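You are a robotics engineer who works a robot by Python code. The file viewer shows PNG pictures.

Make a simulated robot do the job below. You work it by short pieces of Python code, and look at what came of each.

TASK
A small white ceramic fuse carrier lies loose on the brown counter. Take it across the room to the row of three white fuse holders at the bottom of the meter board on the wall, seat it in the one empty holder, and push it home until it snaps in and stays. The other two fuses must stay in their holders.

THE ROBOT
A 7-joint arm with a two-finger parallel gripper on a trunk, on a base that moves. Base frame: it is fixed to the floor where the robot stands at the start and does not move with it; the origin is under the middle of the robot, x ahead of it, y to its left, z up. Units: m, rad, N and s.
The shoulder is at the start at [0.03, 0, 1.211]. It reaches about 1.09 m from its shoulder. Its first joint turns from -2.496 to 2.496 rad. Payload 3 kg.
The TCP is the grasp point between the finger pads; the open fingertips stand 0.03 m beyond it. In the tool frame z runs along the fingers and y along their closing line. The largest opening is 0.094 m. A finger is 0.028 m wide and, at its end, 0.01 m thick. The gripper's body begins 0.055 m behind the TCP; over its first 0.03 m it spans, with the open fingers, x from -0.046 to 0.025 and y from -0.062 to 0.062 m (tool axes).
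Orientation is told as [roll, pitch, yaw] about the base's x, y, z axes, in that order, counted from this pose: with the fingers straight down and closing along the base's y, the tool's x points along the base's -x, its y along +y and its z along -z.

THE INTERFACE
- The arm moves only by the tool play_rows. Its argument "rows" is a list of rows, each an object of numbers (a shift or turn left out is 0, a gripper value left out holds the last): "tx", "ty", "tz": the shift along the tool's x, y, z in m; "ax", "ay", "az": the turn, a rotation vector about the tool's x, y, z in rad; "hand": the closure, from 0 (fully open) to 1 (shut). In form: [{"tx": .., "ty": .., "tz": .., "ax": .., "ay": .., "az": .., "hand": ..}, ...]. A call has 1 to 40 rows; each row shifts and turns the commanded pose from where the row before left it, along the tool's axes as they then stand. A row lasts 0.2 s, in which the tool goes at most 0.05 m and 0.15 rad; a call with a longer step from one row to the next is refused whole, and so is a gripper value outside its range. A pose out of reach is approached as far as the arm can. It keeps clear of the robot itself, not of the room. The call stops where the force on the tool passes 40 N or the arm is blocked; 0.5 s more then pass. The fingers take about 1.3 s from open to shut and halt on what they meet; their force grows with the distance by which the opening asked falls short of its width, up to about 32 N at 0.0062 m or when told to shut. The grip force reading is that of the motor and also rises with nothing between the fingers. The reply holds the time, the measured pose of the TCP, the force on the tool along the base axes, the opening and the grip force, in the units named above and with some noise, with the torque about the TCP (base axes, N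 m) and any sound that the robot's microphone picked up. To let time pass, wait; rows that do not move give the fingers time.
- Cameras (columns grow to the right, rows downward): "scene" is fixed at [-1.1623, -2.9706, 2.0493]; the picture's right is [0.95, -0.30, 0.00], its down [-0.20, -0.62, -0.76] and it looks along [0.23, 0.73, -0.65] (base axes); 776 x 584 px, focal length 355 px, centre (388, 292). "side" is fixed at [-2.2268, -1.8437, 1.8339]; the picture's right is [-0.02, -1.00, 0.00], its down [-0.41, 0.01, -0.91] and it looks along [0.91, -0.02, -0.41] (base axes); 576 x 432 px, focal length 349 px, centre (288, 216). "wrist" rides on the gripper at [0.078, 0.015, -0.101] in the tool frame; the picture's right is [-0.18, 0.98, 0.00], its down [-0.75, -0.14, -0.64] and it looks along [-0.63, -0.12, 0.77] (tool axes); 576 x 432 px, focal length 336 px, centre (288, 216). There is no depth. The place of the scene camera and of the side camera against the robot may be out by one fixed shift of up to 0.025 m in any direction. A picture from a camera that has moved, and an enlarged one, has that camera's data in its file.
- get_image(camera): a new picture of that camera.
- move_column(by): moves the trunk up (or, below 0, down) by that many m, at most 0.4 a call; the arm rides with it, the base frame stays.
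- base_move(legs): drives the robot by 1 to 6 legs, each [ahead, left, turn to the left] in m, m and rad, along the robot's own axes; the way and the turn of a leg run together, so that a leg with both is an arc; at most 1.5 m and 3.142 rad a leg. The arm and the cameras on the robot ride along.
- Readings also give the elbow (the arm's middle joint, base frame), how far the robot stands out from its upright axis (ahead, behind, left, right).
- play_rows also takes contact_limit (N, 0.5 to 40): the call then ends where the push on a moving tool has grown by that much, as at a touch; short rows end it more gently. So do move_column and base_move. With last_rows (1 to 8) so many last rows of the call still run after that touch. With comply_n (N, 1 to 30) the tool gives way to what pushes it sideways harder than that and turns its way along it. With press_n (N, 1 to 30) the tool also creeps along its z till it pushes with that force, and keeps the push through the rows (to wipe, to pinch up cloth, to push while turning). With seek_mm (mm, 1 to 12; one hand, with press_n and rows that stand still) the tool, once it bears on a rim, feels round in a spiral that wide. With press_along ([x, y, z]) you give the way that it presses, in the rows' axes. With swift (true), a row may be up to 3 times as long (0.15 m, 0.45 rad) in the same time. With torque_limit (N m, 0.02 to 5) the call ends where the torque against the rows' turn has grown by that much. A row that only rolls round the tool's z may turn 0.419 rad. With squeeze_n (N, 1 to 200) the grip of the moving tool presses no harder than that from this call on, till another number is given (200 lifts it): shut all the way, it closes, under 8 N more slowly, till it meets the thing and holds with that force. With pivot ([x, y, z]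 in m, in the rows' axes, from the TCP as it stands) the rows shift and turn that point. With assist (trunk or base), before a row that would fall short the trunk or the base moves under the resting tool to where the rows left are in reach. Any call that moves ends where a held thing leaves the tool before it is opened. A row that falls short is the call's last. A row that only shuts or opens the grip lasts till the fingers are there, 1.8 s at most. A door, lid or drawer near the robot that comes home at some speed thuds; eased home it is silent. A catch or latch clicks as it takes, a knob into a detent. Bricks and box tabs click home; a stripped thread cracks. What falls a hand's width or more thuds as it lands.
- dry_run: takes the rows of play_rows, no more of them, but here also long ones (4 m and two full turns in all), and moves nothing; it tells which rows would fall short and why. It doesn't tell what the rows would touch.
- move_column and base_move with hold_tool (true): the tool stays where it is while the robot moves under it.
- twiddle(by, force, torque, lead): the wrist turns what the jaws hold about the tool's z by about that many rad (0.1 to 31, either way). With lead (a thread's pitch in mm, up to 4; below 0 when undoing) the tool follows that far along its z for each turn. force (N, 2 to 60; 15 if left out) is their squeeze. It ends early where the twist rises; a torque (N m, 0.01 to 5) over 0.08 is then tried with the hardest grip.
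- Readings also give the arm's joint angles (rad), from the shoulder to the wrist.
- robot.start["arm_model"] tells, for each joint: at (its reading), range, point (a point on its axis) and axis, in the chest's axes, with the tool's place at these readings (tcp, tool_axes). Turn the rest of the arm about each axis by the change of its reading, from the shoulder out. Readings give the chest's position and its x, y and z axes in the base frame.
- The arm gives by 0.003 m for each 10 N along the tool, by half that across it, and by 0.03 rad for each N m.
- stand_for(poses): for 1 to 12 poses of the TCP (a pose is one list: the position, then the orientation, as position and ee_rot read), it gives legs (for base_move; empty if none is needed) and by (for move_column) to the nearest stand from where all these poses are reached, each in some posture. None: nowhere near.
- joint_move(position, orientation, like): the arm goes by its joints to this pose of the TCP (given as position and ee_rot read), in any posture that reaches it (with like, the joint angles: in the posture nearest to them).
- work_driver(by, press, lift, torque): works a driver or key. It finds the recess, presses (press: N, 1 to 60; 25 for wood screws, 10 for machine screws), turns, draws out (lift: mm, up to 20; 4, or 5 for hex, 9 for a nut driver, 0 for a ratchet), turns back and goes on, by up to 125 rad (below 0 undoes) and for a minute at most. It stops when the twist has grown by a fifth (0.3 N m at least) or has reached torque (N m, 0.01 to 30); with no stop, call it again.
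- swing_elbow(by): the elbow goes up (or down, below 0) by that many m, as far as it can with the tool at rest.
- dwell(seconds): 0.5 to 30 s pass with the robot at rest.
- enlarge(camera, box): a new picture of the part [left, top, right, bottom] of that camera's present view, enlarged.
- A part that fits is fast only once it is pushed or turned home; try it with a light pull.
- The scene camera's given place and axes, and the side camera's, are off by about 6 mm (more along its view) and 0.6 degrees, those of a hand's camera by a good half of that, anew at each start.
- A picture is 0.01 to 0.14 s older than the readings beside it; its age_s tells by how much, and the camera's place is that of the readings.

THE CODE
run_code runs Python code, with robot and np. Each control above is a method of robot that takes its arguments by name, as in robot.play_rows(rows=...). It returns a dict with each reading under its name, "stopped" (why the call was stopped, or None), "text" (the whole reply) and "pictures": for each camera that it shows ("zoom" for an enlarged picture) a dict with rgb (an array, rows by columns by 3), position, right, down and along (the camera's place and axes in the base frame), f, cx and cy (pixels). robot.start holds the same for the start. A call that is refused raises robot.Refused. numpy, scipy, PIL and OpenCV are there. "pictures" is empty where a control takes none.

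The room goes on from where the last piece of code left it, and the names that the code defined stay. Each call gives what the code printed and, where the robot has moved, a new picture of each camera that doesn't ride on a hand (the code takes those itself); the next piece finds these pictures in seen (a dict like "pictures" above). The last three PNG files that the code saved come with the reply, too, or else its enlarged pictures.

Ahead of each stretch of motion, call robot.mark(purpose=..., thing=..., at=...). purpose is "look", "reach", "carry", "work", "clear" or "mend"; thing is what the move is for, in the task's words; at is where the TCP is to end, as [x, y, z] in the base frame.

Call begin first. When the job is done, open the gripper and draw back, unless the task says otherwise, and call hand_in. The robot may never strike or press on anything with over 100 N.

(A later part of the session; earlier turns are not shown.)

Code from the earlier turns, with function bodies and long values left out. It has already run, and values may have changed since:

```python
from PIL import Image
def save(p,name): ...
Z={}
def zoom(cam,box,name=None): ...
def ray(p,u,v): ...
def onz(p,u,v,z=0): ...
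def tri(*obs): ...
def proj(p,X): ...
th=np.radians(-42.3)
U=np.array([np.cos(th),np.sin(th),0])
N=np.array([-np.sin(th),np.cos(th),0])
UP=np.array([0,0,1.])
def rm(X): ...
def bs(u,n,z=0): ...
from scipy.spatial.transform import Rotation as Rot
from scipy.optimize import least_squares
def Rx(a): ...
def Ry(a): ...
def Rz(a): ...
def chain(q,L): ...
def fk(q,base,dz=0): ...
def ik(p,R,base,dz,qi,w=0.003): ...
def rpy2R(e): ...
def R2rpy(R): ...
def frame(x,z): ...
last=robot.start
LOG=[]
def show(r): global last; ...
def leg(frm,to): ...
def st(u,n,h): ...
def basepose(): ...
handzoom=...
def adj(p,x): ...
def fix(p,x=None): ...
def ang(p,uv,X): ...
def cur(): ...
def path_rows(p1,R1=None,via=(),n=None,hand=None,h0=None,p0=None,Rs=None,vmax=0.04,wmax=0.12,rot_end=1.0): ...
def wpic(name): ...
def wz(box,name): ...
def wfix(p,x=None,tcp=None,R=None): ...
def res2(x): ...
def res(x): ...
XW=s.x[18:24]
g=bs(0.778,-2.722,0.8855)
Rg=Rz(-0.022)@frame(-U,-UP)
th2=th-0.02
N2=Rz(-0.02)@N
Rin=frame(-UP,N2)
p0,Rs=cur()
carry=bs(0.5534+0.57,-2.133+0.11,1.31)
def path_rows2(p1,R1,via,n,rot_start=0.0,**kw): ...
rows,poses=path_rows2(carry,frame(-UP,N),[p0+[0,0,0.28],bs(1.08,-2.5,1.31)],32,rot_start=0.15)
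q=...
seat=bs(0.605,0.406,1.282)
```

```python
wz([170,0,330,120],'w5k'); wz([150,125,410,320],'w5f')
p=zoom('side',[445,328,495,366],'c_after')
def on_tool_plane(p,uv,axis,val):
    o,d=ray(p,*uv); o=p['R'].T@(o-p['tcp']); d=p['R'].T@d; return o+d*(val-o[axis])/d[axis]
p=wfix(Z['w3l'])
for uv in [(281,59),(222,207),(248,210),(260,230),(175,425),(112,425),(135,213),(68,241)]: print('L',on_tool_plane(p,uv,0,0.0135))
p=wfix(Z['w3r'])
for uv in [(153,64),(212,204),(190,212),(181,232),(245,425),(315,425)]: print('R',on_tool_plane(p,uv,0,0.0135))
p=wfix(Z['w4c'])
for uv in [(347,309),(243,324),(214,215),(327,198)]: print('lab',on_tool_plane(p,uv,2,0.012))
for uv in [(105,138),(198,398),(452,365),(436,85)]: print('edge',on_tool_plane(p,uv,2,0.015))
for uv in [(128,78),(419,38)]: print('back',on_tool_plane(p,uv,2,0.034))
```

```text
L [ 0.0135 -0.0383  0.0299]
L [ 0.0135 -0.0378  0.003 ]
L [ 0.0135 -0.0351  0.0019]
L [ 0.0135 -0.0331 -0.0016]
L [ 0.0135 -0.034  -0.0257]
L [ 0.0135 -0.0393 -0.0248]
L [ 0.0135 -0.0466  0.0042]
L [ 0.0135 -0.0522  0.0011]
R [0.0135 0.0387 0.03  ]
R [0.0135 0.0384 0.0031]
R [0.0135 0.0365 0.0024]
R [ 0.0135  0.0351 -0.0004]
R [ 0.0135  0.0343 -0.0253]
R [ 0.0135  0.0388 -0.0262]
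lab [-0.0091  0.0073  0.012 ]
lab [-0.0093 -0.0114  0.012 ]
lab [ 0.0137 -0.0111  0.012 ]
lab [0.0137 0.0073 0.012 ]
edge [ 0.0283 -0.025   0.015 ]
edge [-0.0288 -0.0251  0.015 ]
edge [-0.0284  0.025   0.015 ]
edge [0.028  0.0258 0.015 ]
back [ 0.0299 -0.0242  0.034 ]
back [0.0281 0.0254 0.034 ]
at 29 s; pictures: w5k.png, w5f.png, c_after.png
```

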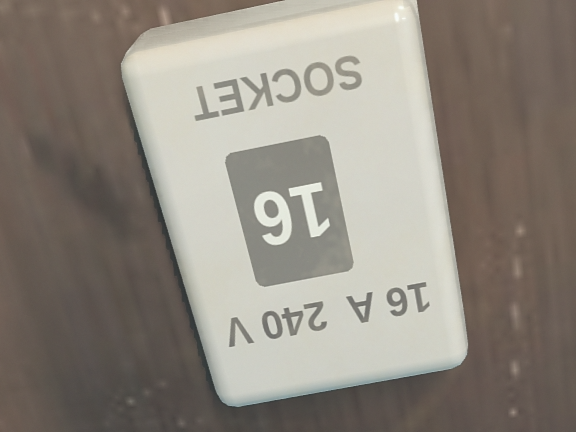

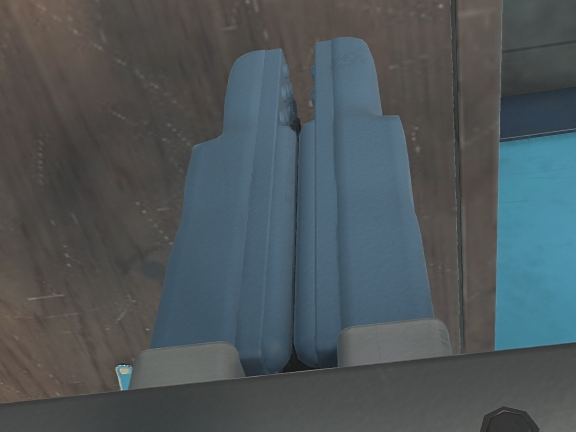

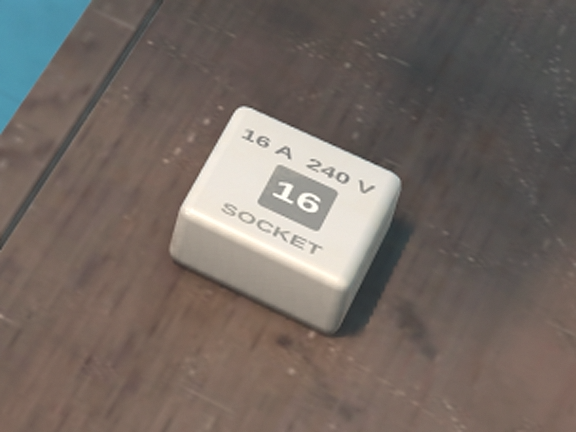

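```python
r=robot.get_image(camera='wrist'); print(r['text'],r.keys())
p=wfix(Z['w5f'])
for uv in [(281,49),(315,42),(279,126),(315,121),(296,140),(299,140),(258,365),(314,360),(262,51),(331,40)]: print('closed',uv,on_tool_plane(p,uv,0,0.0135))
p=wfix(Z['w4c'])
for uv in [(441,127),(453,125),(110,181),(521,204),(556,206),(65,270),(27,282)]: print('grip',uv,on_tool_plane(p,uv,0,0.0135))
p=wfix(Z['w3r'])
for uv in [(188,57),(325,188),(391,193)]: print('R',on_tool_plane(p,uv,0,0.0135))
p=wfix(Z['w3l'])
for uv in [(249,63),(135,213),(68,241)]: print('L',on_tool_plane(p,uv,0,0.0135))
p=wfix(Z['w5k'])
Xs=[rm(onz(p,*uv,0.8733)) for uv in [(355,269),(256,288),(224,152),(327,134)]]; print(np.array(Xs),np.mean(Xs,0))
for uv in [(121,66),(218,396),(468,353),(419,20),(232,406),(455,368)]: print(rm(onz(p,*uv,0.8713)))
for k,uv in [('c',(306.5,204.5)),('dg4',(281,351)),('dg5',(312,270)),('c_after',(297,198))]: print(k,rm(onz(fix(Z[k]),*uv,0.8733)))
handzoom('side','dg7',0.06)
im=Image.fromarray(Z['dg5']['rgb']).crop((160,160,480,400)).resize((1280,960),Image.LANCZOS); im.save('dg5big.png')
```

```text
taken dict_keys(['stopped', 'text', 'taken', 'pictures'])
closed (281, 49) [ 0.0135 -0.0032  0.0296]
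closed (315, 42) [0.0135 0.0034 0.0302]
closed (279, 126) [ 0.0135 -0.0026  0.0029]
closed (315, 121) [0.0135 0.0034 0.0029]
closed (296, 140) [ 0.0135  0.0003 -0.0018]
closed (299, 140) [ 0.0135  0.0008 -0.0019]
closed (258, 365) [ 0.0135 -0.0031 -0.0456]
closed (314, 360) [ 0.0135  0.0033 -0.0457]
closed (262, 51) [ 0.0135 -0.007   0.03  ]
closed (331, 40) [0.0135 0.0065 0.03  ]
grip (441, 127) [0.0135 0.0276 0.0301]
grip (453, 125) [0.0135 0.0296 0.0301]
grip (110, 181) [ 0.0135 -0.0321  0.0297]
grip (521, 204) [0.0135 0.0354 0.0024]
grip (556, 206) [0.0135 0.0399 0.0005]
grip (65, 270) [ 0.0135 -0.0341  0.0027]
grip (27, 282) [ 0.0135 -0.0399  0.0009]
R [0.0135 0.0422 0.0303]
R [0.0135 0.0477 0.003 ]
R [0.0135 0.0523 0.0008]
L [ 0.0135 -0.042   0.0302]
L [ 0.0135 -0.0466  0.0042]
L [ 0.0135 -0.0522  0.0011]
[[ 0.7903 -2.7118  0.8733]
 [ 0.7904 -2.7309  0.8733]
 [ 0.7668 -2.7303  0.8733]
 [ 0.7671 -2.7119  0.8733]] [ 0.7787 -2.7212  0.8733]
[ 0.7512 -2.7442  0.8713]
[ 0.8103 -2.7442  0.8713]
[ 0.8106 -2.6933  0.8713]
[ 0.7534 -2.6931  0.8713]
[ 0.8128 -2.742   0.8713]
[ 0.8132 -2.6963  0.8713]
c [ 0.7758 -2.7242  0.8733]
dg4 [ 0.7756 -2.7239  0.8733]
dg5 [ 0.7756 -2.7235  0.8733]
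c_after [ 0.7768 -2.721   0.8733]
at 29 s; pictures: dg7.png, dg5big.png
```

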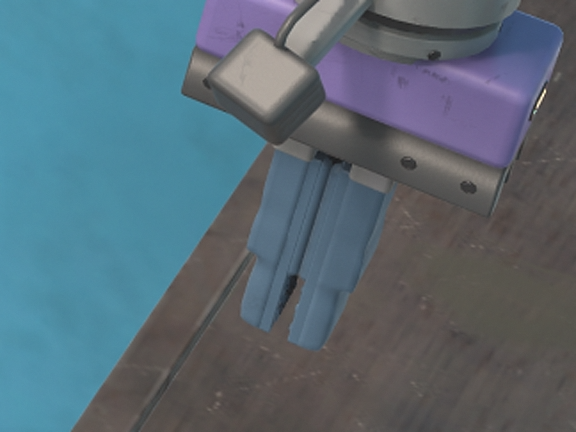

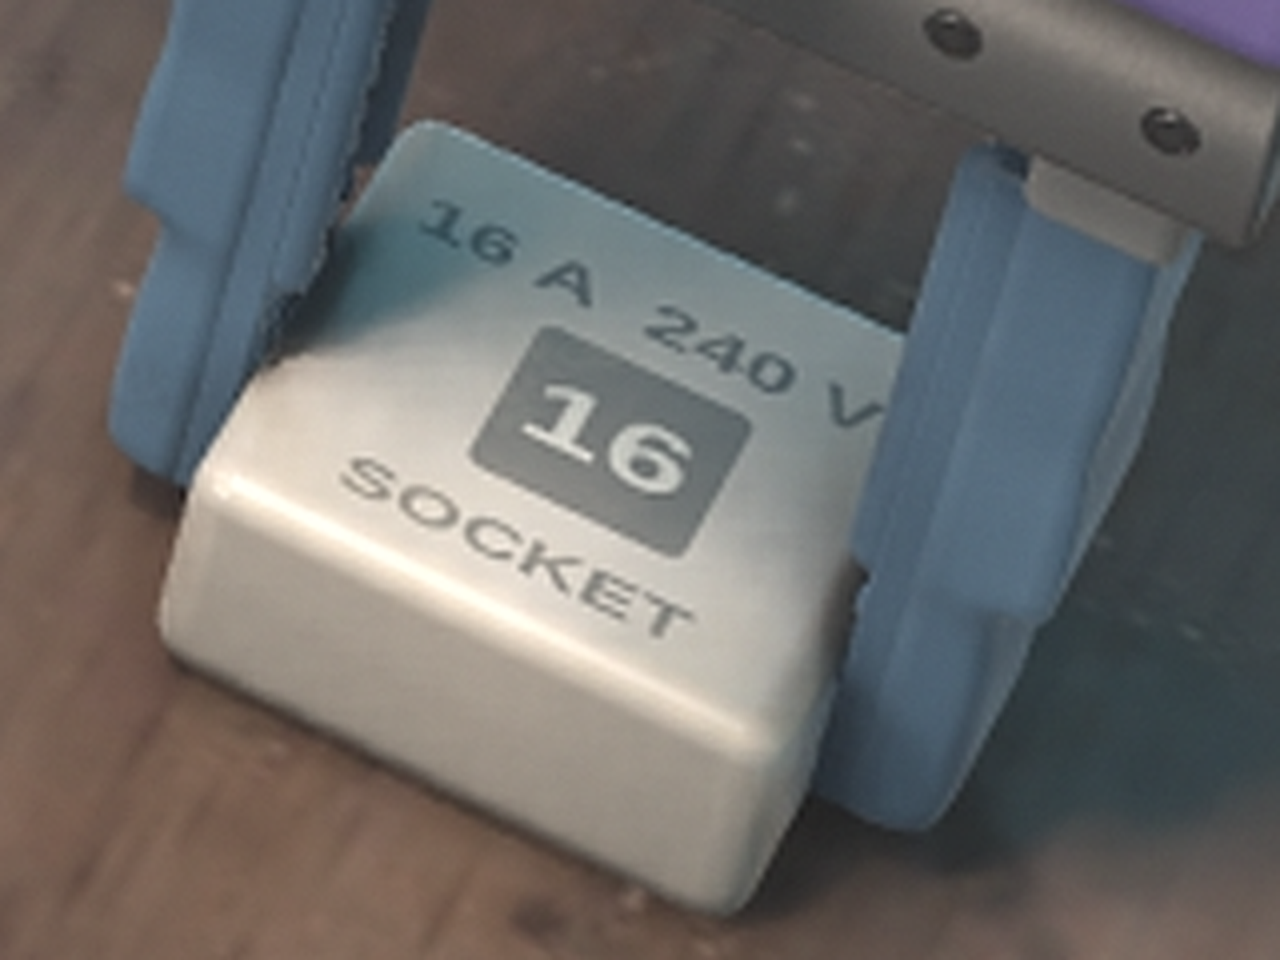

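```python
g=bs(0.7795,-2.7188,0.8818); Rg=Rz(-0.004)@frame(-U,-UP)
robot.mark(purpose='mend',thing='white ceramic fuse carrier that slipped from the fingers',at=[float(v) for v in g])
rows=path_rows(g,Rg,via=[g+[0,0,0.09]],n=11,hand=0.27)+[{'hand':0.27}]
show(robot.play_rows(rows=rows)); print(rm(last['position']))
wz([166,82,406,262],'w6c'); handzoom('side','dg8',0.06)
```

```text
t: 31.4
position: [-1.2551, -2.5347, 0.8816]
ee_rot: [0.002, -0.003, -0.739]
wrist_force: [0.7, 0.3, 0.8]
moment: [-0.01, -0.03, 0.0]
grip_width: 0.0694
gripper_force: 0.0
joint angles: [0.841, 0.545, 0.284, 0.178, 0.051, 0.269, -1.447]
elbow: [-1.1682, -2.4095, 1.2948]
joints allow a turn about the tool's z of: [4.538, -1.92]
trunk travel left (down, up): [-0.303, 0.087]
robot x, y, heading: [-1.0261, -1.9497, -0.739]
stands out: [0.282, 0.286, 0.262, 0.639]
chest position: [-1.0306, -1.9549, 1.2953]
chest axes: [[0.7387, -0.6741, -0.0014], [0.6741, 0.7386, 0.0036], [-0.0014, -0.0036, 1.0]]
[ 0.7776 -2.7194  0.8816]
at 31 s; pictures: scene, side, w6c.png, dg8.png
```

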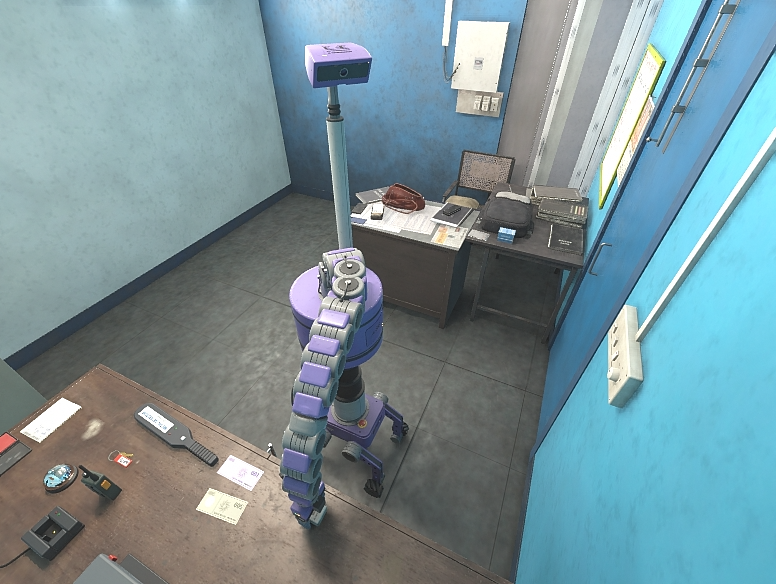

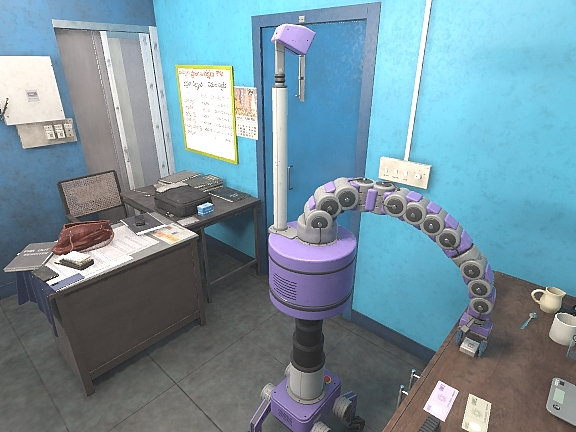

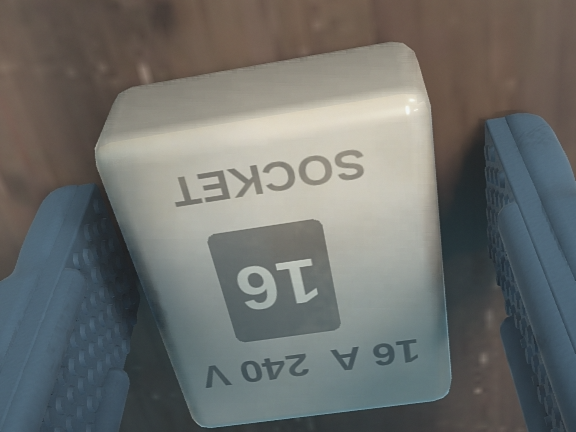

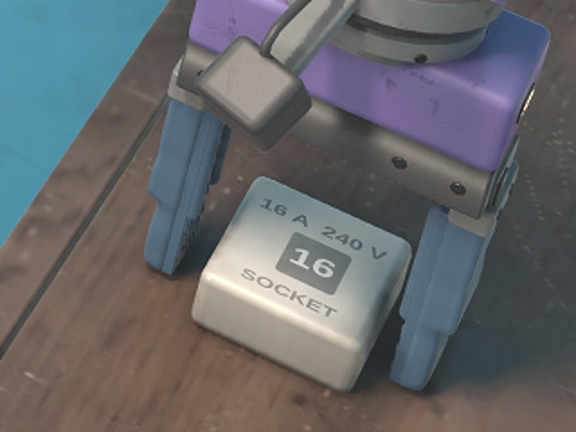

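```python
robot.mark(purpose='mend',thing='white ceramic fuse carrier that slipped from the fingers',at=[float(v) for v in g+[0,0,0.02]])
show(robot.play_rows(rows=[{'hand':1.0},{'hand':1.0},{'hand':1.0}]))
wz([166,82,406,262],'w7c')
show(robot.play_rows(rows=[{'tz':-d,'hand':1.0} for d in (0.001,0.003,0.004,0.005,0.004,0.003)]+[{'hand':1.0}]*3))
wz([166,82,406,262],'w8c'); handzoom('side','dg9',0.06)
```

```text
t: 32.5
position: [-1.2546, -2.5352, 0.8812]
ee_rot: [-0.002, -0.002, -0.746]
wrist_force: [0.1, 0.6, 0.3]
mean force: [0.09, 0.09, 0.02]
moment: [0.02, 0.01, -0.01]
grip_width: 0.0511
gripper_force: 31.6
joint angles: [0.838, 0.545, 0.286, 0.178, 0.051, 0.267, -1.44]
elbow: [-1.1685, -2.4079, 1.2959]
joints allow a turn about the tool's z of: [4.538, -1.92]
trunk travel left (down, up): [-0.303, 0.087]
robot x, y, heading: [-1.0262, -1.9497, -0.739]
stands out: [0.282, 0.286, 0.262, 0.639]
chest position: [-1.0306, -1.955, 1.2953]
chest axes: [[0.7387, -0.6741, -0.0015], [0.6741, 0.7386, 0.0036], [-0.0014, -0.0037, 1.0]]
t: 34.4
position: [-1.2543, -2.534, 0.9007]
ee_rot: [-0.004, -0.003, -0.746]
wrist_force: [0.1, -0.4, -1.4]
mean force: [0.37, 0.09, -0.85]
moment: [-0.01, -0.01, -0.03]
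grip_width: 0.0511
gripper_force: 31.5
joint angles: [0.826, 0.525, 0.302, 0.19, 0.007, 0.267, -1.429]
elbow: [-1.1673, -2.4091, 1.313]
joints allow a turn about the tool's z of: [4.538, -2.094]
trunk travel left (down, up): [-0.303, 0.087]
robot x, y, heading: [-1.0262, -1.9497, -0.739]
stands out: [0.282, 0.286, 0.262, 0.639]
chest position: [-1.0307, -1.955, 1.2952]
chest axes: [[0.7387, -0.6741, -0.0015], [0.6741, 0.7386, 0.0037], [-0.0014, -0.0037, 1.0]]
at 34 s; pictures: scene, side, w7c.png, w8c.png, dg9.png
```

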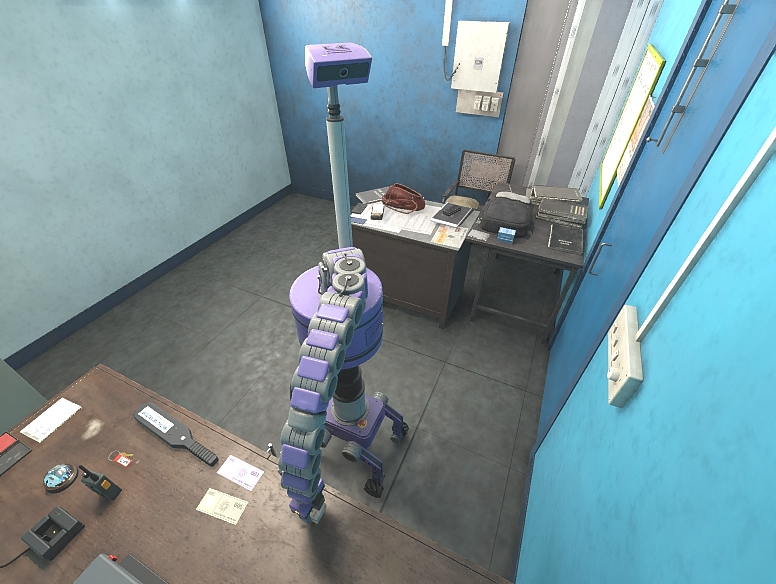

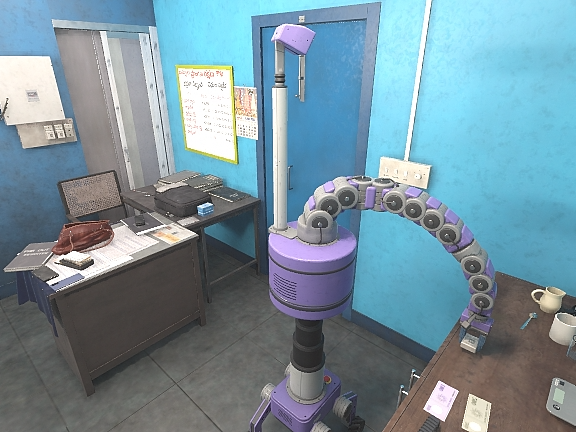

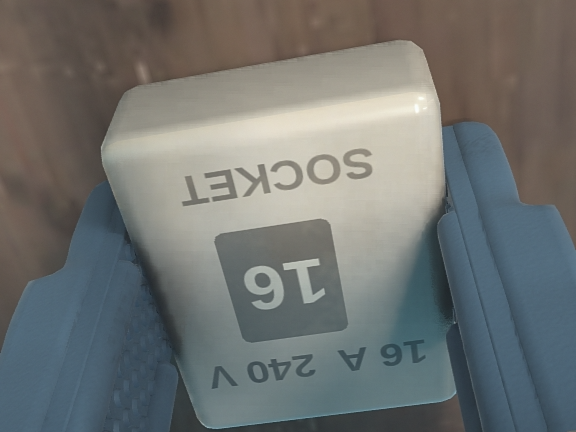

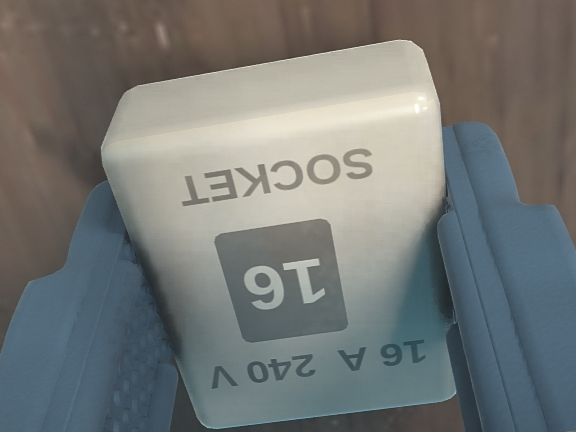

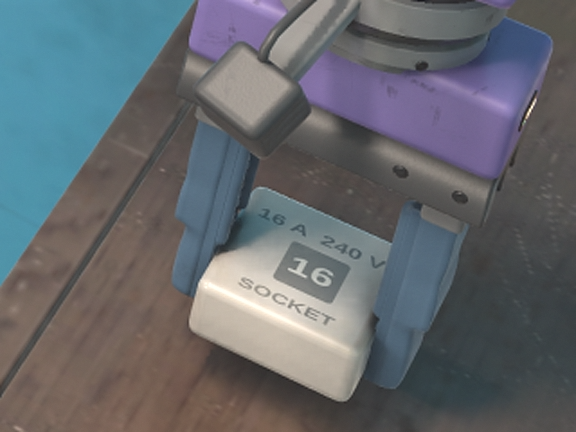

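```python
p0,Rs=cur()
rows,poses=path_rows2(carry,frame(-UP,N),[p0+[0,0,0.28],bs(1.08,-2.5,1.31)],38,rot_start=0.15)
for r_ in rows: r_['hand']=1.0
robot.mark(purpose='carry',thing='white ceramic fuse carrier to the empty fuse holder',at=[float(v) for v in seat])
show(robot.play_rows(rows=rows)); print(rm(last['position'])); print(cur()[1])
wpic('w9'); wz([166,82,406,262],'w9c'); handzoom('side','dg10',0.08)
```

```text
t: 42.7
position: [-0.5311, -2.2523, 1.3122]
ee_rot: [2.281, -1.568, -1.445]
wrist_force: [0.7, 0.2, -1.3]
moment: [-0.01, 0.01, 0.02]
grip_width: 0.0511
gripper_force: 31.5
joint angles: [-0.169, 0.318, 0.476, 0.319, 0.756, 0.564, -2.332]
elbow: [-0.8324, -2.3398, 1.4701]
joints allow a turn about the tool's z of: [5.411, -0.698]
trunk travel left (down, up): [-0.303, 0.087]
robot x, y, heading: [-1.0262, -1.9497, -0.739]
stands out: [0.64, 0.287, 0.262, 0.259]
chest position: [-1.0248, -1.9536, 1.2943]
chest axes: [[0.7386, -0.6741, -0.0028], [0.6741, 0.7386, 0.0001], [0.002, -0.002, 1.0]]
[ 1.123  -2.0233  1.3122]
[[-0.0004 -0.742   0.6704]
 [ 0.0028  0.6704  0.742 ]
 [-1.      0.0021  0.0018]]
at 43 s; pictures: scene, side, w9.png, w9c.png, dg10.png
```

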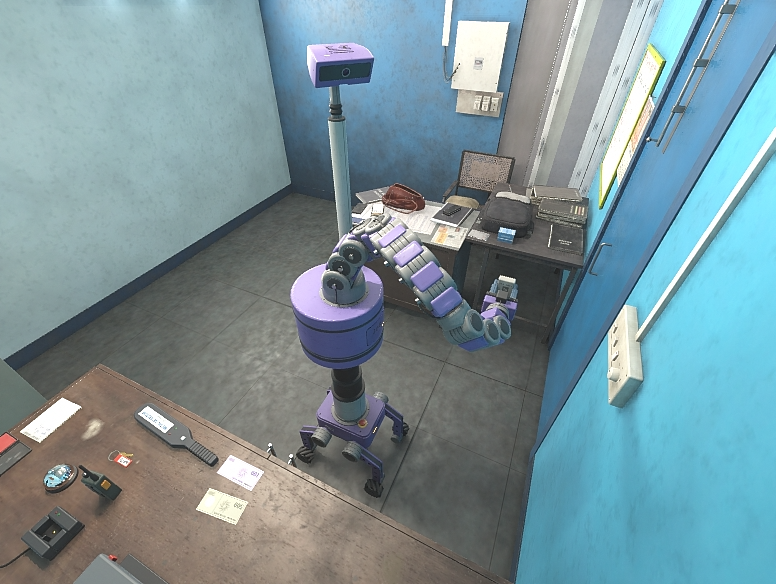

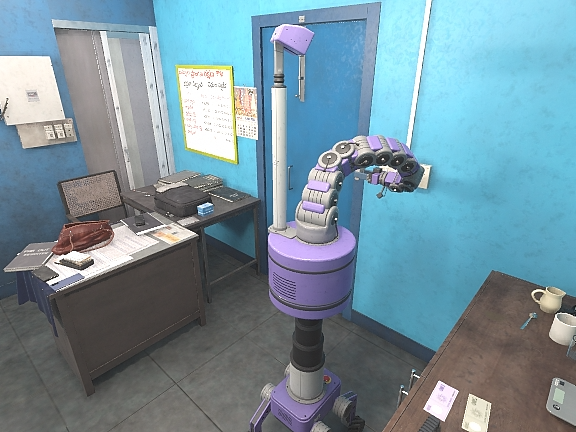

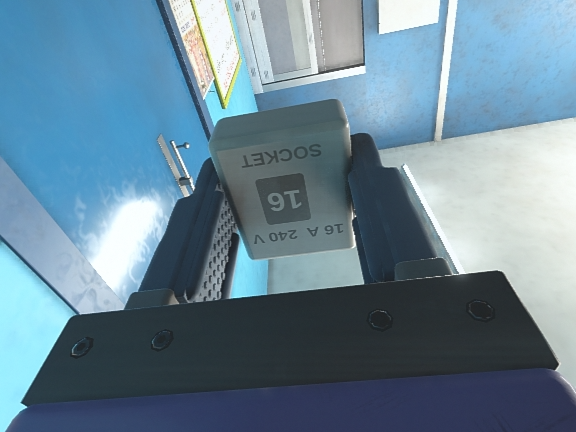

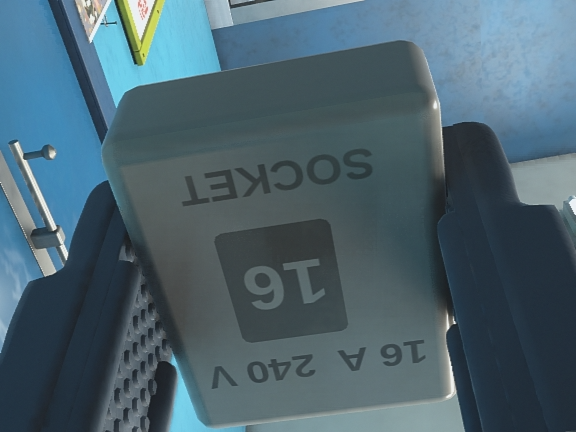

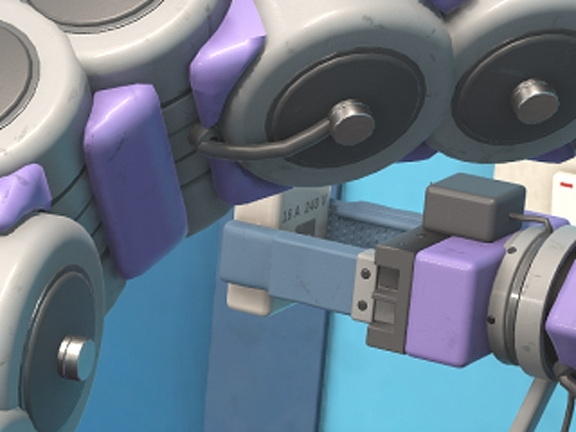

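```python
handzoom('scene','sg10',0.06)
b0=basepose(); t1=st(-0.63,-1.42,th2); t2=st(-0.62,0.05,th2)
show(robot.base_move(legs=[leg(b0,t1),leg(t1,t2)])); print(rm(basepose()),rm(last['position']))
wpic('w10')
```

```text
t: 56.4
position: [0.0991, 0.1094, 1.3118]
ee_rot: [1.629, -1.568, -0.848]
wrist_force: [-0.6, 0.0, -0.7]
moment: [-0.04, 0.04, -0.02]
grip_width: 0.0511
gripper_force: 31.7
joint angles: [-0.168, 0.319, 0.476, 0.318, 0.756, 0.565, -2.33]
elbow: [-0.2127, 0.0383, 1.468]
trunk travel left (down, up): [-0.302, 0.088]
robot x, y, heading: [-0.3814, 0.4331, -0.79]
stands out: [0.64, 0.297, 0.271, 0.26]
chest position: [-0.3777, 0.4357, 1.2949]
chest axes: [[0.7031, -0.7111, -0.0027], [0.7111, 0.7031, -0.0028], [0.0039, 0.0, 1.0]]
[-0.5736  0.0636 -0.79  ] [-0.0003  0.1476  1.3118]
at 56 s; pictures: scene, side, sg10.png, w10.png
```

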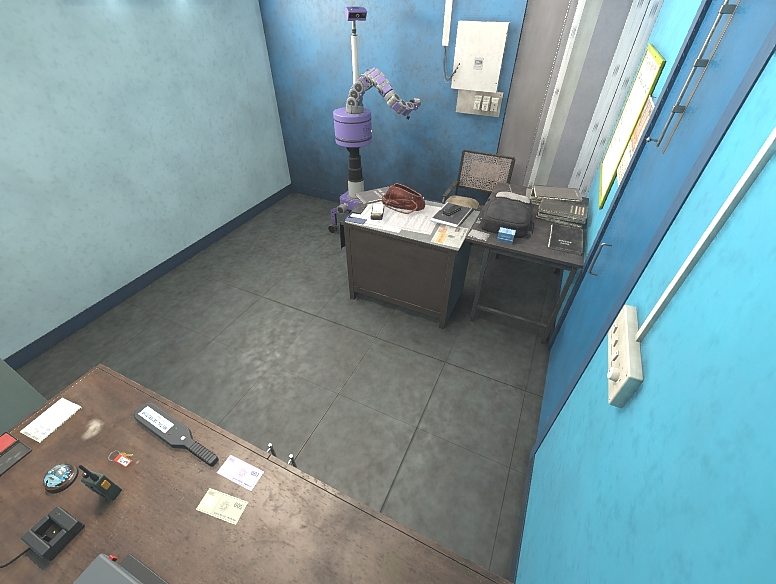

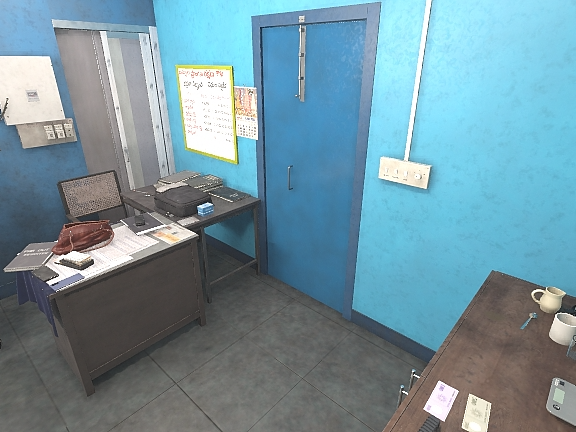

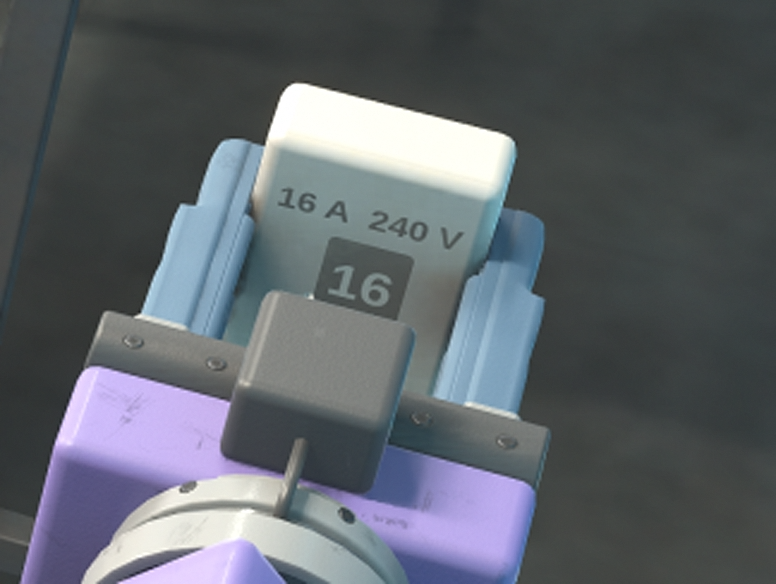

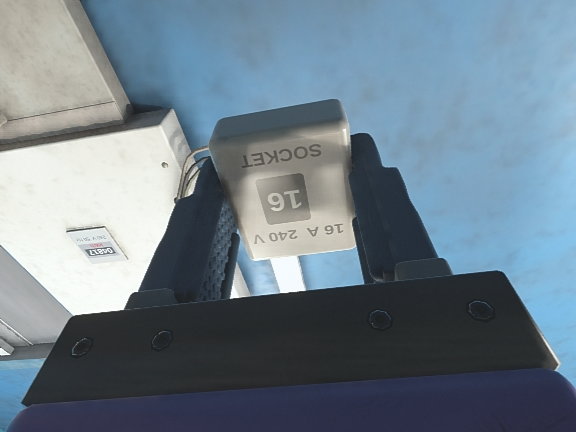

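```python
t3=st(-0.03,0.06,th2)
q=np.array(last['joint angles']); ok=True
for n_ in np.linspace(0.17,0.43,14):
    q,e=ik(bs(0.605,n_,1.282),Rin,t3,0,q); pts=fk(q,t3)[2]
print(q.round(2),e,np.array([rm(x) for x in pts]).round(2))
ok=e<1e-3 and max(rm(x)[1] for x in pts[:-2])<0.36
if ok:
    show(robot.base_move(legs=[leg(basepose(),t3)])); print(rm(basepose()),rm(last['position']))
    wpic('w11'); wz([120,0,400,140],'w11z')
```

```text
[-0.6   0.4   0.36  0.26  1.33  0.49 -2.3 ] 2.5972017241610597e-06 [[-0.    0.06  1.21]
 [-0.    0.06  1.3 ]
 [ 0.02  0.07  1.36]
 [ 0.06  0.1   1.41]
 [ 0.12  0.14  1.43]
 [ 0.18  0.15  1.45]
 [ 0.24  0.14  1.47]
 [ 0.31  0.13  1.47]
 [ 0.38  0.13  1.46]
 [ 0.44  0.13  1.43]
 [ 0.49  0.13  1.38]
 [ 0.53  0.14  1.34]
 [ 0.58  0.18  1.3 ]
 [ 0.6   0.24  1.28]
 [ 0.6   0.3   1.28]
 [ 0.6   0.43  1.28]]
t: 59.6
position: [0.506, -0.2443, 1.3131]
ee_rot: [2.48, -1.569, -1.664]
wrist_force: [-0.4, -0.3, -1.3]
moment: [-0.02, 0.06, -0.01]
grip_width: 0.0511
gripper_force: 31.6
joint angles: [-0.168, 0.318, 0.476, 0.319, 0.754, 0.564, -2.332]
elbow: [0.2009, -0.3234, 1.4705]
trunk travel left (down, up): [-0.302, 0.088]
robot x, y, heading: [0.0174, 0.0692, -0.758]
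stands out: [0.639, 0.294, 0.271, 0.263]
chest position: [0.0184, 0.0645, 1.2941]
chest axes: [[0.7245, -0.6893, -0.0025], [0.6893, 0.7245, 0.0001], [0.0017, -0.0018, 1.0]]
[-0.0337  0.0629 -0.758 ] [0.5387 0.1599 1.3131]
at 60 s; pictures: scene, side, w11.png, w11z.png
```

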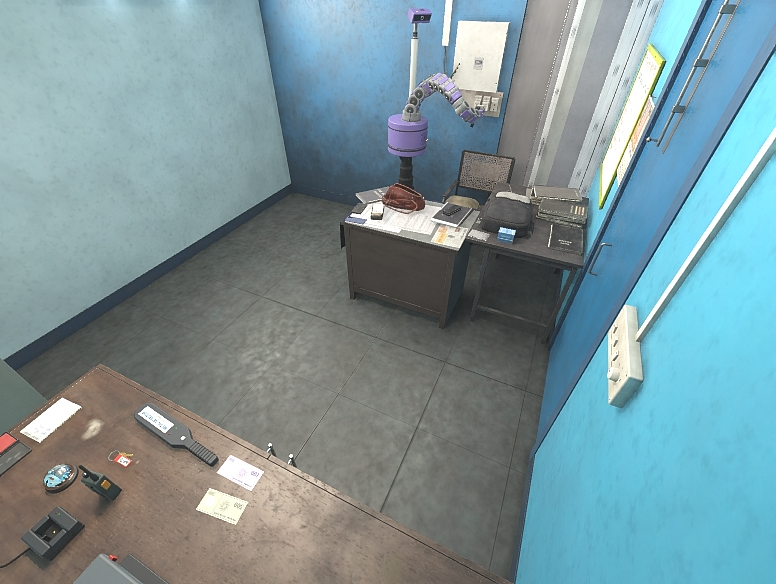

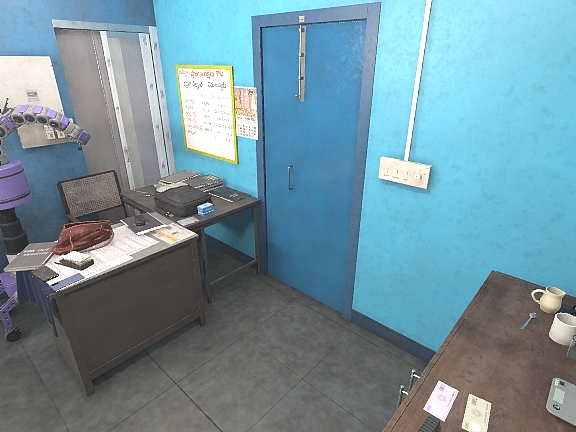

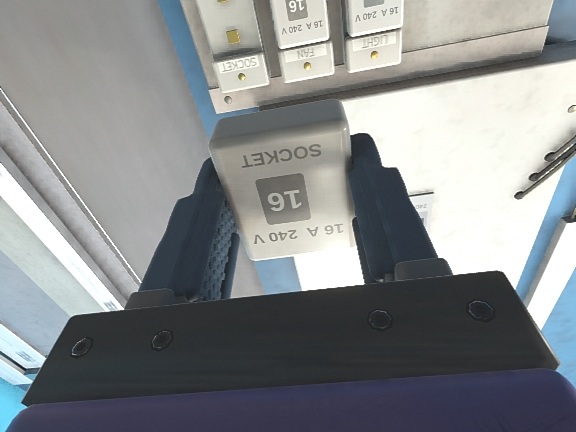

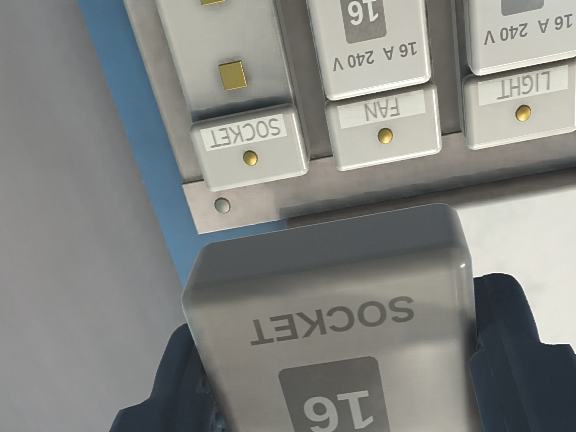

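```python
wz([200,0,400,150],'w11y')
p=wfix(Z['w11z'])
for n,X in [('screwL',(0.4609,0.4359,1.3431)),('screwF',(0.5323,0.4348,1.3409)),('screwS',(0.6044,0.4335,1.3388)),('clipU',(0.6047,0.444,1.3007)),('screwB',(0.6366,0.4679,1.3731))]: print(n,proj(p,bs(*X)))
robot.mark(purpose='carry',thing='white ceramic fuse carrier to the empty fuse holder',at=[float(v) for v in bs(0.604,0.41,1.282)])
show(robot.play_rows(rows=path_rows(bs(0.602,0.295,1.284),Rin,via=[bs(0.595,0.22,1.29)],n=9))); print(rm(last['position']))
wpic('w12'); wz([200,0,360,120],'w12a'); wz([310,0,470,120],'w12b')
```

```text
screwL [523.3643 120.4668]
screwF [382.52   142.2809]
screwS [246.1348 163.7578]
clipU [227.9725  80.2865]
screwB [217.7632 212.4877]
t: 62.3
position: [0.6432, -0.1892, 1.284]
ee_rot: [1.514, -1.569, -0.705]
wrist_force: [-0.4, -0.2, -0.8]
moment: [0.0, 0.02, 0.0]
grip_width: 0.0511
gripper_force: 31.8
joint angles: [-0.429, 0.38, 0.424, 0.267, 1.089, 0.543, -2.3]
elbow: [0.3269, -0.2703, 1.4368]
joints allow a turn about the tool's z of: [5.411, -0.873]
trunk travel left (down, up): [-0.302, 0.088]
robot x, y, heading: [0.0171, 0.0695, -0.758]
stands out: [0.7, 0.294, 0.277, 0.262]
chest position: [0.0206, 0.0654, 1.2948]
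chest axes: [[0.7245, -0.6893, -0.0031], [0.6893, 0.7245, -0.0009], [0.0029, -0.0015, 1.0]]
[0.6031 0.2929 1.284 ]
at 62 s; pictures: scene, side, w12.png, w12a.png, w12b.png
```

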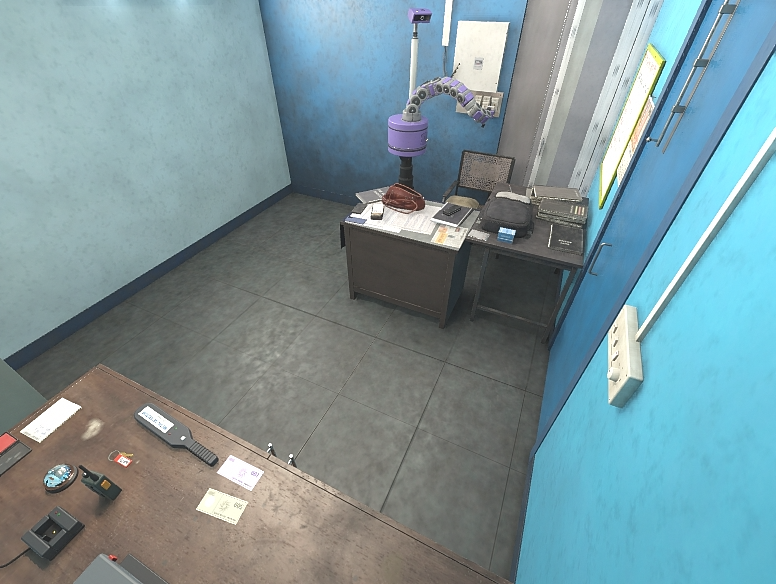

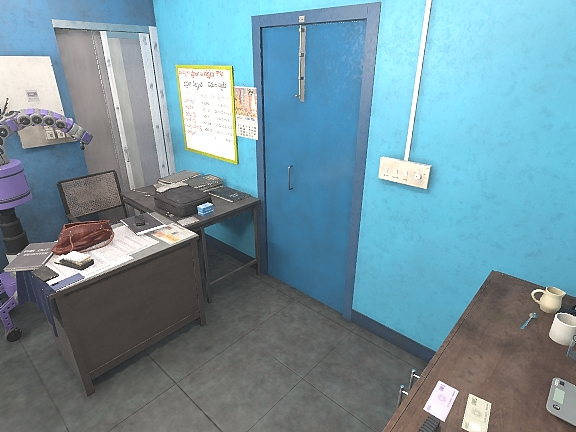

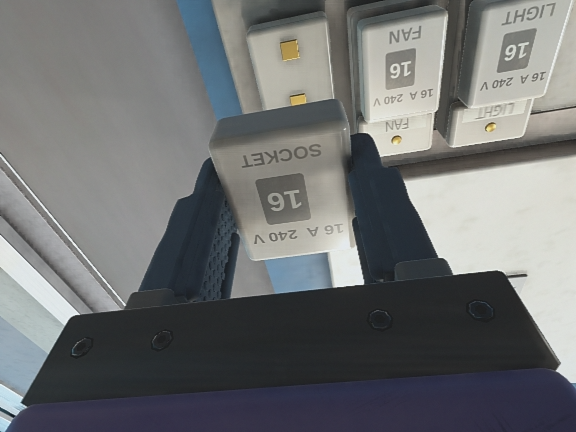

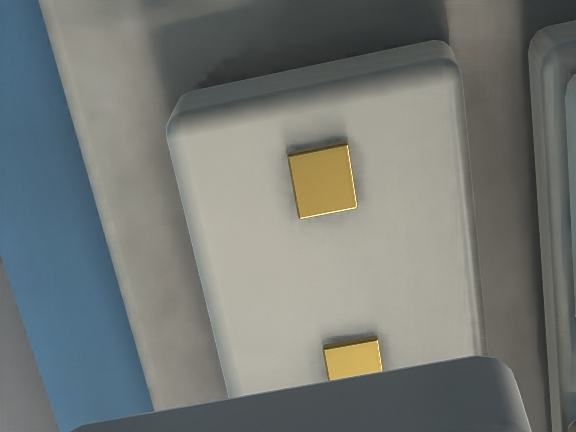

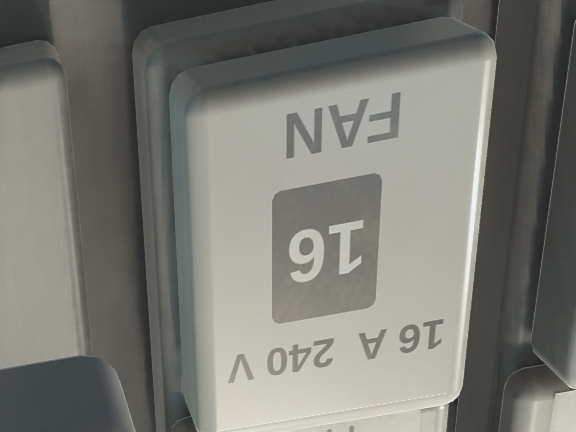

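```python
wz([376,10,576,160],'w12c'); wz([166,82,406,262],'w12h'); save(Z['w11y'],'w11y2.png')
```

```text
at 62 s; pictures: w12c.png, w12h.png, w11y2.png
```

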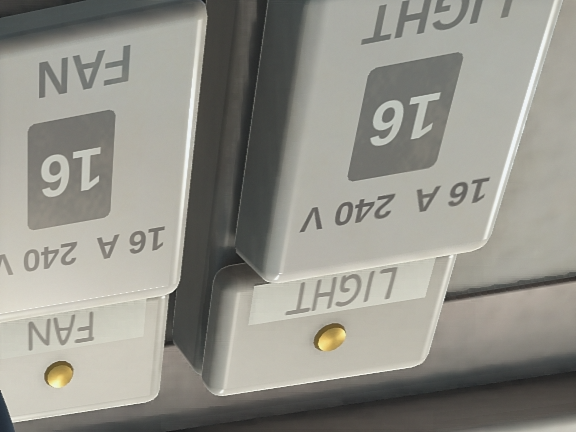

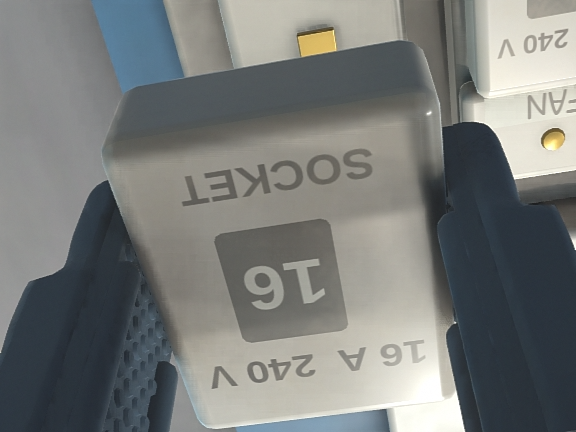

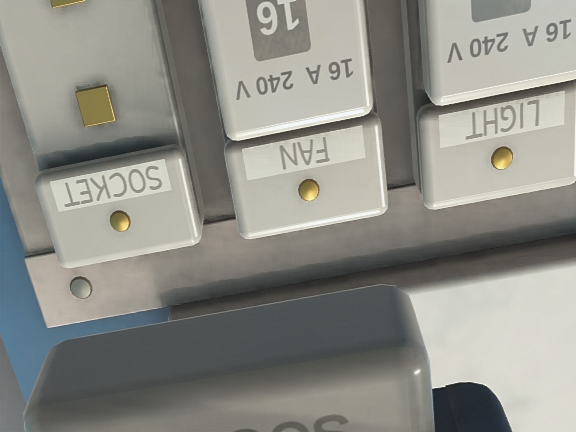

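```python
from scipy import ndimage as ndi
def quad(p,cs,rng=6):
    g=ndi.gaussian_filter(p['rgb'].astype(float).mean(2),0.8); cs=np.array(cs,float); lines=[]
    for i in range(4):
        a_,b_=cs[i],cs[(i+1)%4]; t=(b_-a_)/np.linalg.norm(b_-a_); n=np.array([t[1],-t[0]])
        if n@(a_-cs.mean(0))<0: n=-n
        pts=[]
        for s_ in np.linspace(.15,.85,25):
            o=a_+s_*(b_-a_); ds=np.arange(-rng,rng+.01,.2); v=ndi.map_coordinates(g,[(o[1]+ds*n[1]),(o[0]+ds*n[0])],order=1)
            gr=ndi.gaussian_filter1d(np.gradient(v),4); pts.append(o+ds[np.argmax(gr)]*n)
        pts=np.array(pts); m=pts.mean(0); nn=np.linalg.svd(pts-m)[2][1]; lines.append(np.r_[nn,-nn@m])
    out=[np.cross(lines[i-1],lines[i]) for i in range(4)]
    return np.array([o[:2]/o[2] for o in out])+0.5
# corner order: label top-left, top-right, bottom-right, bottom-left
qH=quad(Z['w12h'],[(349,329),(242,344),(213,235),(328,217)])
qF=quad(Z['w12b'],[(375,306),(273,325),(273,192),(382,172)])
qL=quad(Z['w12c'],[(435,167),(346,183),(370,69),(464,51)])
print(qH,qF,qL)
CS=[(-1,1),(1,1),(1,-1),(-1,-1)]
OBS=[]  # (picture, stand, holder index from SOCKET, feature, uv)
for k,i,qq in(('w12b',-1,qF),('w12c',-2,qL)):
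    for c_,uv in zip(CS,qq): OBS.append((k,1,i,('lab',c_),uv))
OBS+=[('w12c',1,-1,('scr',),(59.5,374.5)),('w12c',1,-2,('scr',),(330,338)),('w11y',0,0,('scr',),(120,221.5)),('w11y',0,-1,('scr',),(309,190.5)),('w11y',0,-2,('scr',),(502,158.5)),
('w11y',0,-1,('lab',CS[0]),(312,53)),('w11y',0,-1,('lab',CS[1]),(254,63)),('w11y',0,-2,('lab',CS[0]),(531,14)),('w11y',0,-2,('lab',CS[1]),(471,24))]
for c_,uv in zip(CS,[(357,208),(300,219),(289,156),(348,145)]): OBS.append(('w12a',1,0,('cD',c_),uv))
for c_,uv in zip(CS[2:],[(325,349),(378,340)]): OBS.append(('w12a',1,0,('cU',c_),uv))
for c_,uv in zip(CS,[(114,121),(84,127),(76,91),(107,85.5)]): OBS.append(('w11y',0,0,('cU',c_),uv))
def boardpt(x,i,f):
    u,n,z,yaw,sp,lw,lh,lu,sn,sz,cn,cz,cd,cw,ch=x[:15]
    if f[0]=='lab': l=[lu+f[1][0]*lw,0,f[1][1]*lh]
    elif f[0]=='scr': l=[0,sn,sz]
    else: l=[f[1][0]*cw,cn,cz+(cd if f[0]=='cU' else -cd)+f[1][1]*ch]
    return bs(u,n,z)+Rz(th+yaw)@(np.array(l)+[i*sp,0,0])
def fitboard(ns):
    def f(x):
        xw=XW.copy(); xw[:3]+=x[15:18]; h=x[18:24]; r=[x[15:18]/.003,(h[2:3]-.008)/.001,h[3:]/.005]
        for k,sn_,i,ft,uv in OBS:
            e=x[24+6*sn_:30+6*sn_]; p=Z[k]; p=wfix(p,xw,p['tcp']+e[:3],Rot.from_rotvec(e[3:]).as_matrix()@p['R'])
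            r.append((proj(p,boardpt(x,i,ft))-uv)/(0.5 if ft[0]=='lab' and sn_>0 else 1.0))
        p=wfix(Z['w12h'],xw,np.zeros(3),np.eye(3))
        for c_,uv in zip(CS,qH): r.append((proj(p,h[:3]+Rot.from_rotvec(h[3:]).as_matrix()@[-c_[1]*x[6],-c_[0]*x[5],0])-uv)/.5)
        for j in range(ns): r+=[x[24+6*j:27+6*j]/.0006,x[27+6*j:30+6*j]/.003]
        return np.concatenate(r)
    s=least_squares(f,np.r_[.604,.418,1.282,-.02,.0715,.0096,.0116,.002,.016,.058,.026,0,.019,.006,.006,0,0,0,.002,-.002,.008,0,0,0,np.zeros(6*ns)],x_scale=.01)
    x=s.x; print('cost',s.cost,'\nboard',x[:15],'\ncam',x[15:18],'\nheld',x[18:24],'\nstands',x[24:])
    e=x[24+6*(ns-1):]; p_,R_=cur(); p_=p_+e[:3]; R_=Rot.from_rotvec(e[3:]).as_matrix()@R_
    Rb=Rz(th+x[3]); Rt=frame(-UP,Rb[:,1])@Rot.from_rotvec(-x[21:24]).as_matrix(); pt=boardpt(x,0,('lab',(0,0)))-Rt@x[18:21]
    print('seat tcp',rm(pt),'delta in tool',R_.T@(pt-p_),'turn',Rot.from_matrix(R_.T@Rt).as_rotvec())
    return x,pt,Rt,p_,R_
xb,pt,Rt,pe,Re=fitboard(2)
```

```text
[[349.3267 329.8682]
 [244.214  343.8144]
 [212.014  234.9262]
 [328.9474 217.3883]] [[375.1984 306.9666]
 [272.1    325.0724]
 [272.1    192.5638]
 [382.5202 171.607 ]] [[435.2912 166.9763]
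 [346.2579 182.527 ]
 [369.3774  68.8335]
 [465.0139  50.8969]]
cost 88.39508157972254 
board [ 0.6019  0.4241  1.2799  0.0019  0.0697  0.0093  0.0115  0.0005  0.0101
  0.0556  0.0153 -0.0012  0.0182  0.0055  0.0056] 
cam [-0.0001  0.0029 -0.0065] 
held [ 0.0013 -0.0014  0.0081  0.0005  0.0015 -0.0062] 
stands [ 0.     -0.     -0.0002 -0.0038  0.0002 -0.0043 -0.      0.      0.0002
 -0.0048 -0.004   0.0042]
seat tcp [0.601  0.416  1.2812] delta in tool [0.0029 0.0044 0.123 ] turn [-0.0217 -0.0023  0.0106]
at 62 s; pictures: none, as the robot has not moved
```

```python
x=xb; xw=XW.copy(); xw[:3]+=x[15:18]
for k,sn_,i,ft,uv in OBS:
    e=x[24+6*sn_:30+6*sn_]; p=Z[k]; p=wfix(p,xw,p['tcp']+e[:3],Rot.from_rotvec(e[3:]).as_matrix()@p['R'])
    print(k,i,ft,(proj(p,boardpt(x,i,ft))-uv).round(1))
h=x[18:24];p=wfix(Z['w12h'],xw,np.zeros(3),np.eye(3))
for c_,uv in zip(CS,qH): print(proj(p,h[:3]+Rot.from_rotvec(h[3:]).as_matrix()@[-c_[1]*x[6],-c_[0]*x[5],0])-uv)
def hyaw(p,a_,b_):
    n=np.cross(ray(p,*a_)[1],ray(p,*b_)[1]); d=np.cross(n,UP); d*=np.sign(d@U); return np.arctan2(d@N,d@U)
print('yaw w11 screws',hyaw(wfix(Z['w11y']),(120,221.5),(502,158.5)))
print('yaw w12 screws',hyaw(wfix(Z['w12c']),(59.5,374.5),(330,338)))
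print('yaw w9 ceiling',hyaw(wfix(Z['w9']),(382,149),(575,121)))
w=Z['w1']; w['tcp']=np.array(LOG[0]['position']); w['R']=rpy2R(LOG[0]['ee_rot'])
print('yaw w1 floor',hyaw(wfix(w),(437,0),(335,130)))
import cv2
def rectify(p,n0,u0,u1,z0,z1,sc=4000,yaw=0):
    us=np.arange(u0,u1,1/sc);zs=np.arange(z1,z0,-1/sc);uu,zz=np.meshgrid(us,zs)
    X=uu[...,None]*U+(n0+yaw*(uu-.6))[...,None]*N+zz[...,None]*UP-p['position']; d=X@p['along']
    return cv2.remap(p['rgb'],(p['cx']-.5+p['f']*(X@p['right'])/d).astype('f4'),(p['cy']-.5+p['f']*(X@p['down'])/d).astype('f4'),cv2.INTER_CUBIC)
Image.fromarray(rectify(wfix(Z['w12']),0.424,0.40,0.66,1.22,1.38)).save('rect.png')
```

```text
w12b -1 ('lab', (-1, 1)) [-1.   1.3]
w12b -1 ('lab', (1, 1)) [-1.1 -0.7]
w12b -1 ('lab', (1, -1)) [ 0.4 -0.2]
w12b -1 ('lab', (-1, -1)) [0.4 2. ]
w12c -2 ('lab', (-1, 1)) [-0.   0.1]
w12c -2 ('lab', (1, 1)) [-0.7 -1.5]
w12c -2 ('lab', (1, -1)) [ 0.1 -1.7]
w12c -2 ('lab', (-1, -1)) [ 1.  -0.1]
w12c -1 ('scr',) [-4.5  1.4]
w12c -2 ('scr',) [1.7 0.3]
w11y 0 ('scr',) [0.7 0.8]
w11y -1 ('scr',) [-3.7 -0.2]
w11y -2 ('scr',) [-2.1 -1.8]
w11y -1 ('lab', (-1, 1)) [1.6 1.3]
w11y -1 ('lab', (1, 1)) [3.5 2. ]
w11y -2 ('lab', (-1, 1)) [ 0.5 -1.5]
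w11y -2 ('lab', (1, 1)) [ 1.  -0.1]
w12a 0 ('cD', (-1, 1)) [1.9 0.7]
w12a 0 ('cD', (1, 1)) [ 1.7 -0.4]
w12a 0 ('cD', (1, -1)) [ 2.1 -0.9]
w12a 0 ('cD', (-1, -1)) [ 2.  -0.5]
w12a 0 ('cU', (1, -1)) [-1.5  0.3]
w12a 0 ('cU', (-1, -1)) [-0.8  0.7]
w11y 0 ('cU', (-1, 1)) [-0.2 -0.5]
w11y 0 ('cU', (1, 1)) [ 0.2 -1. ]
w11y 0 ('cU', (1, -1)) [-0.7  0.7]
w11y 0 ('cU', (-1, -1)) [-1.5  0.3]
[-0.1425  0.1157]
[-0.2629  0.0553]
[ 0.2626 -0.1218]
[ 0.1018 -0.0304]
yaw w11 screws 0.06419994020947063
yaw w12 screws 0.023293934242380323
yaw w9 ceiling 0.023906749084458518
yaw w1 floor -0.01787105613148299
at 62 s; pictures: rect.png
```

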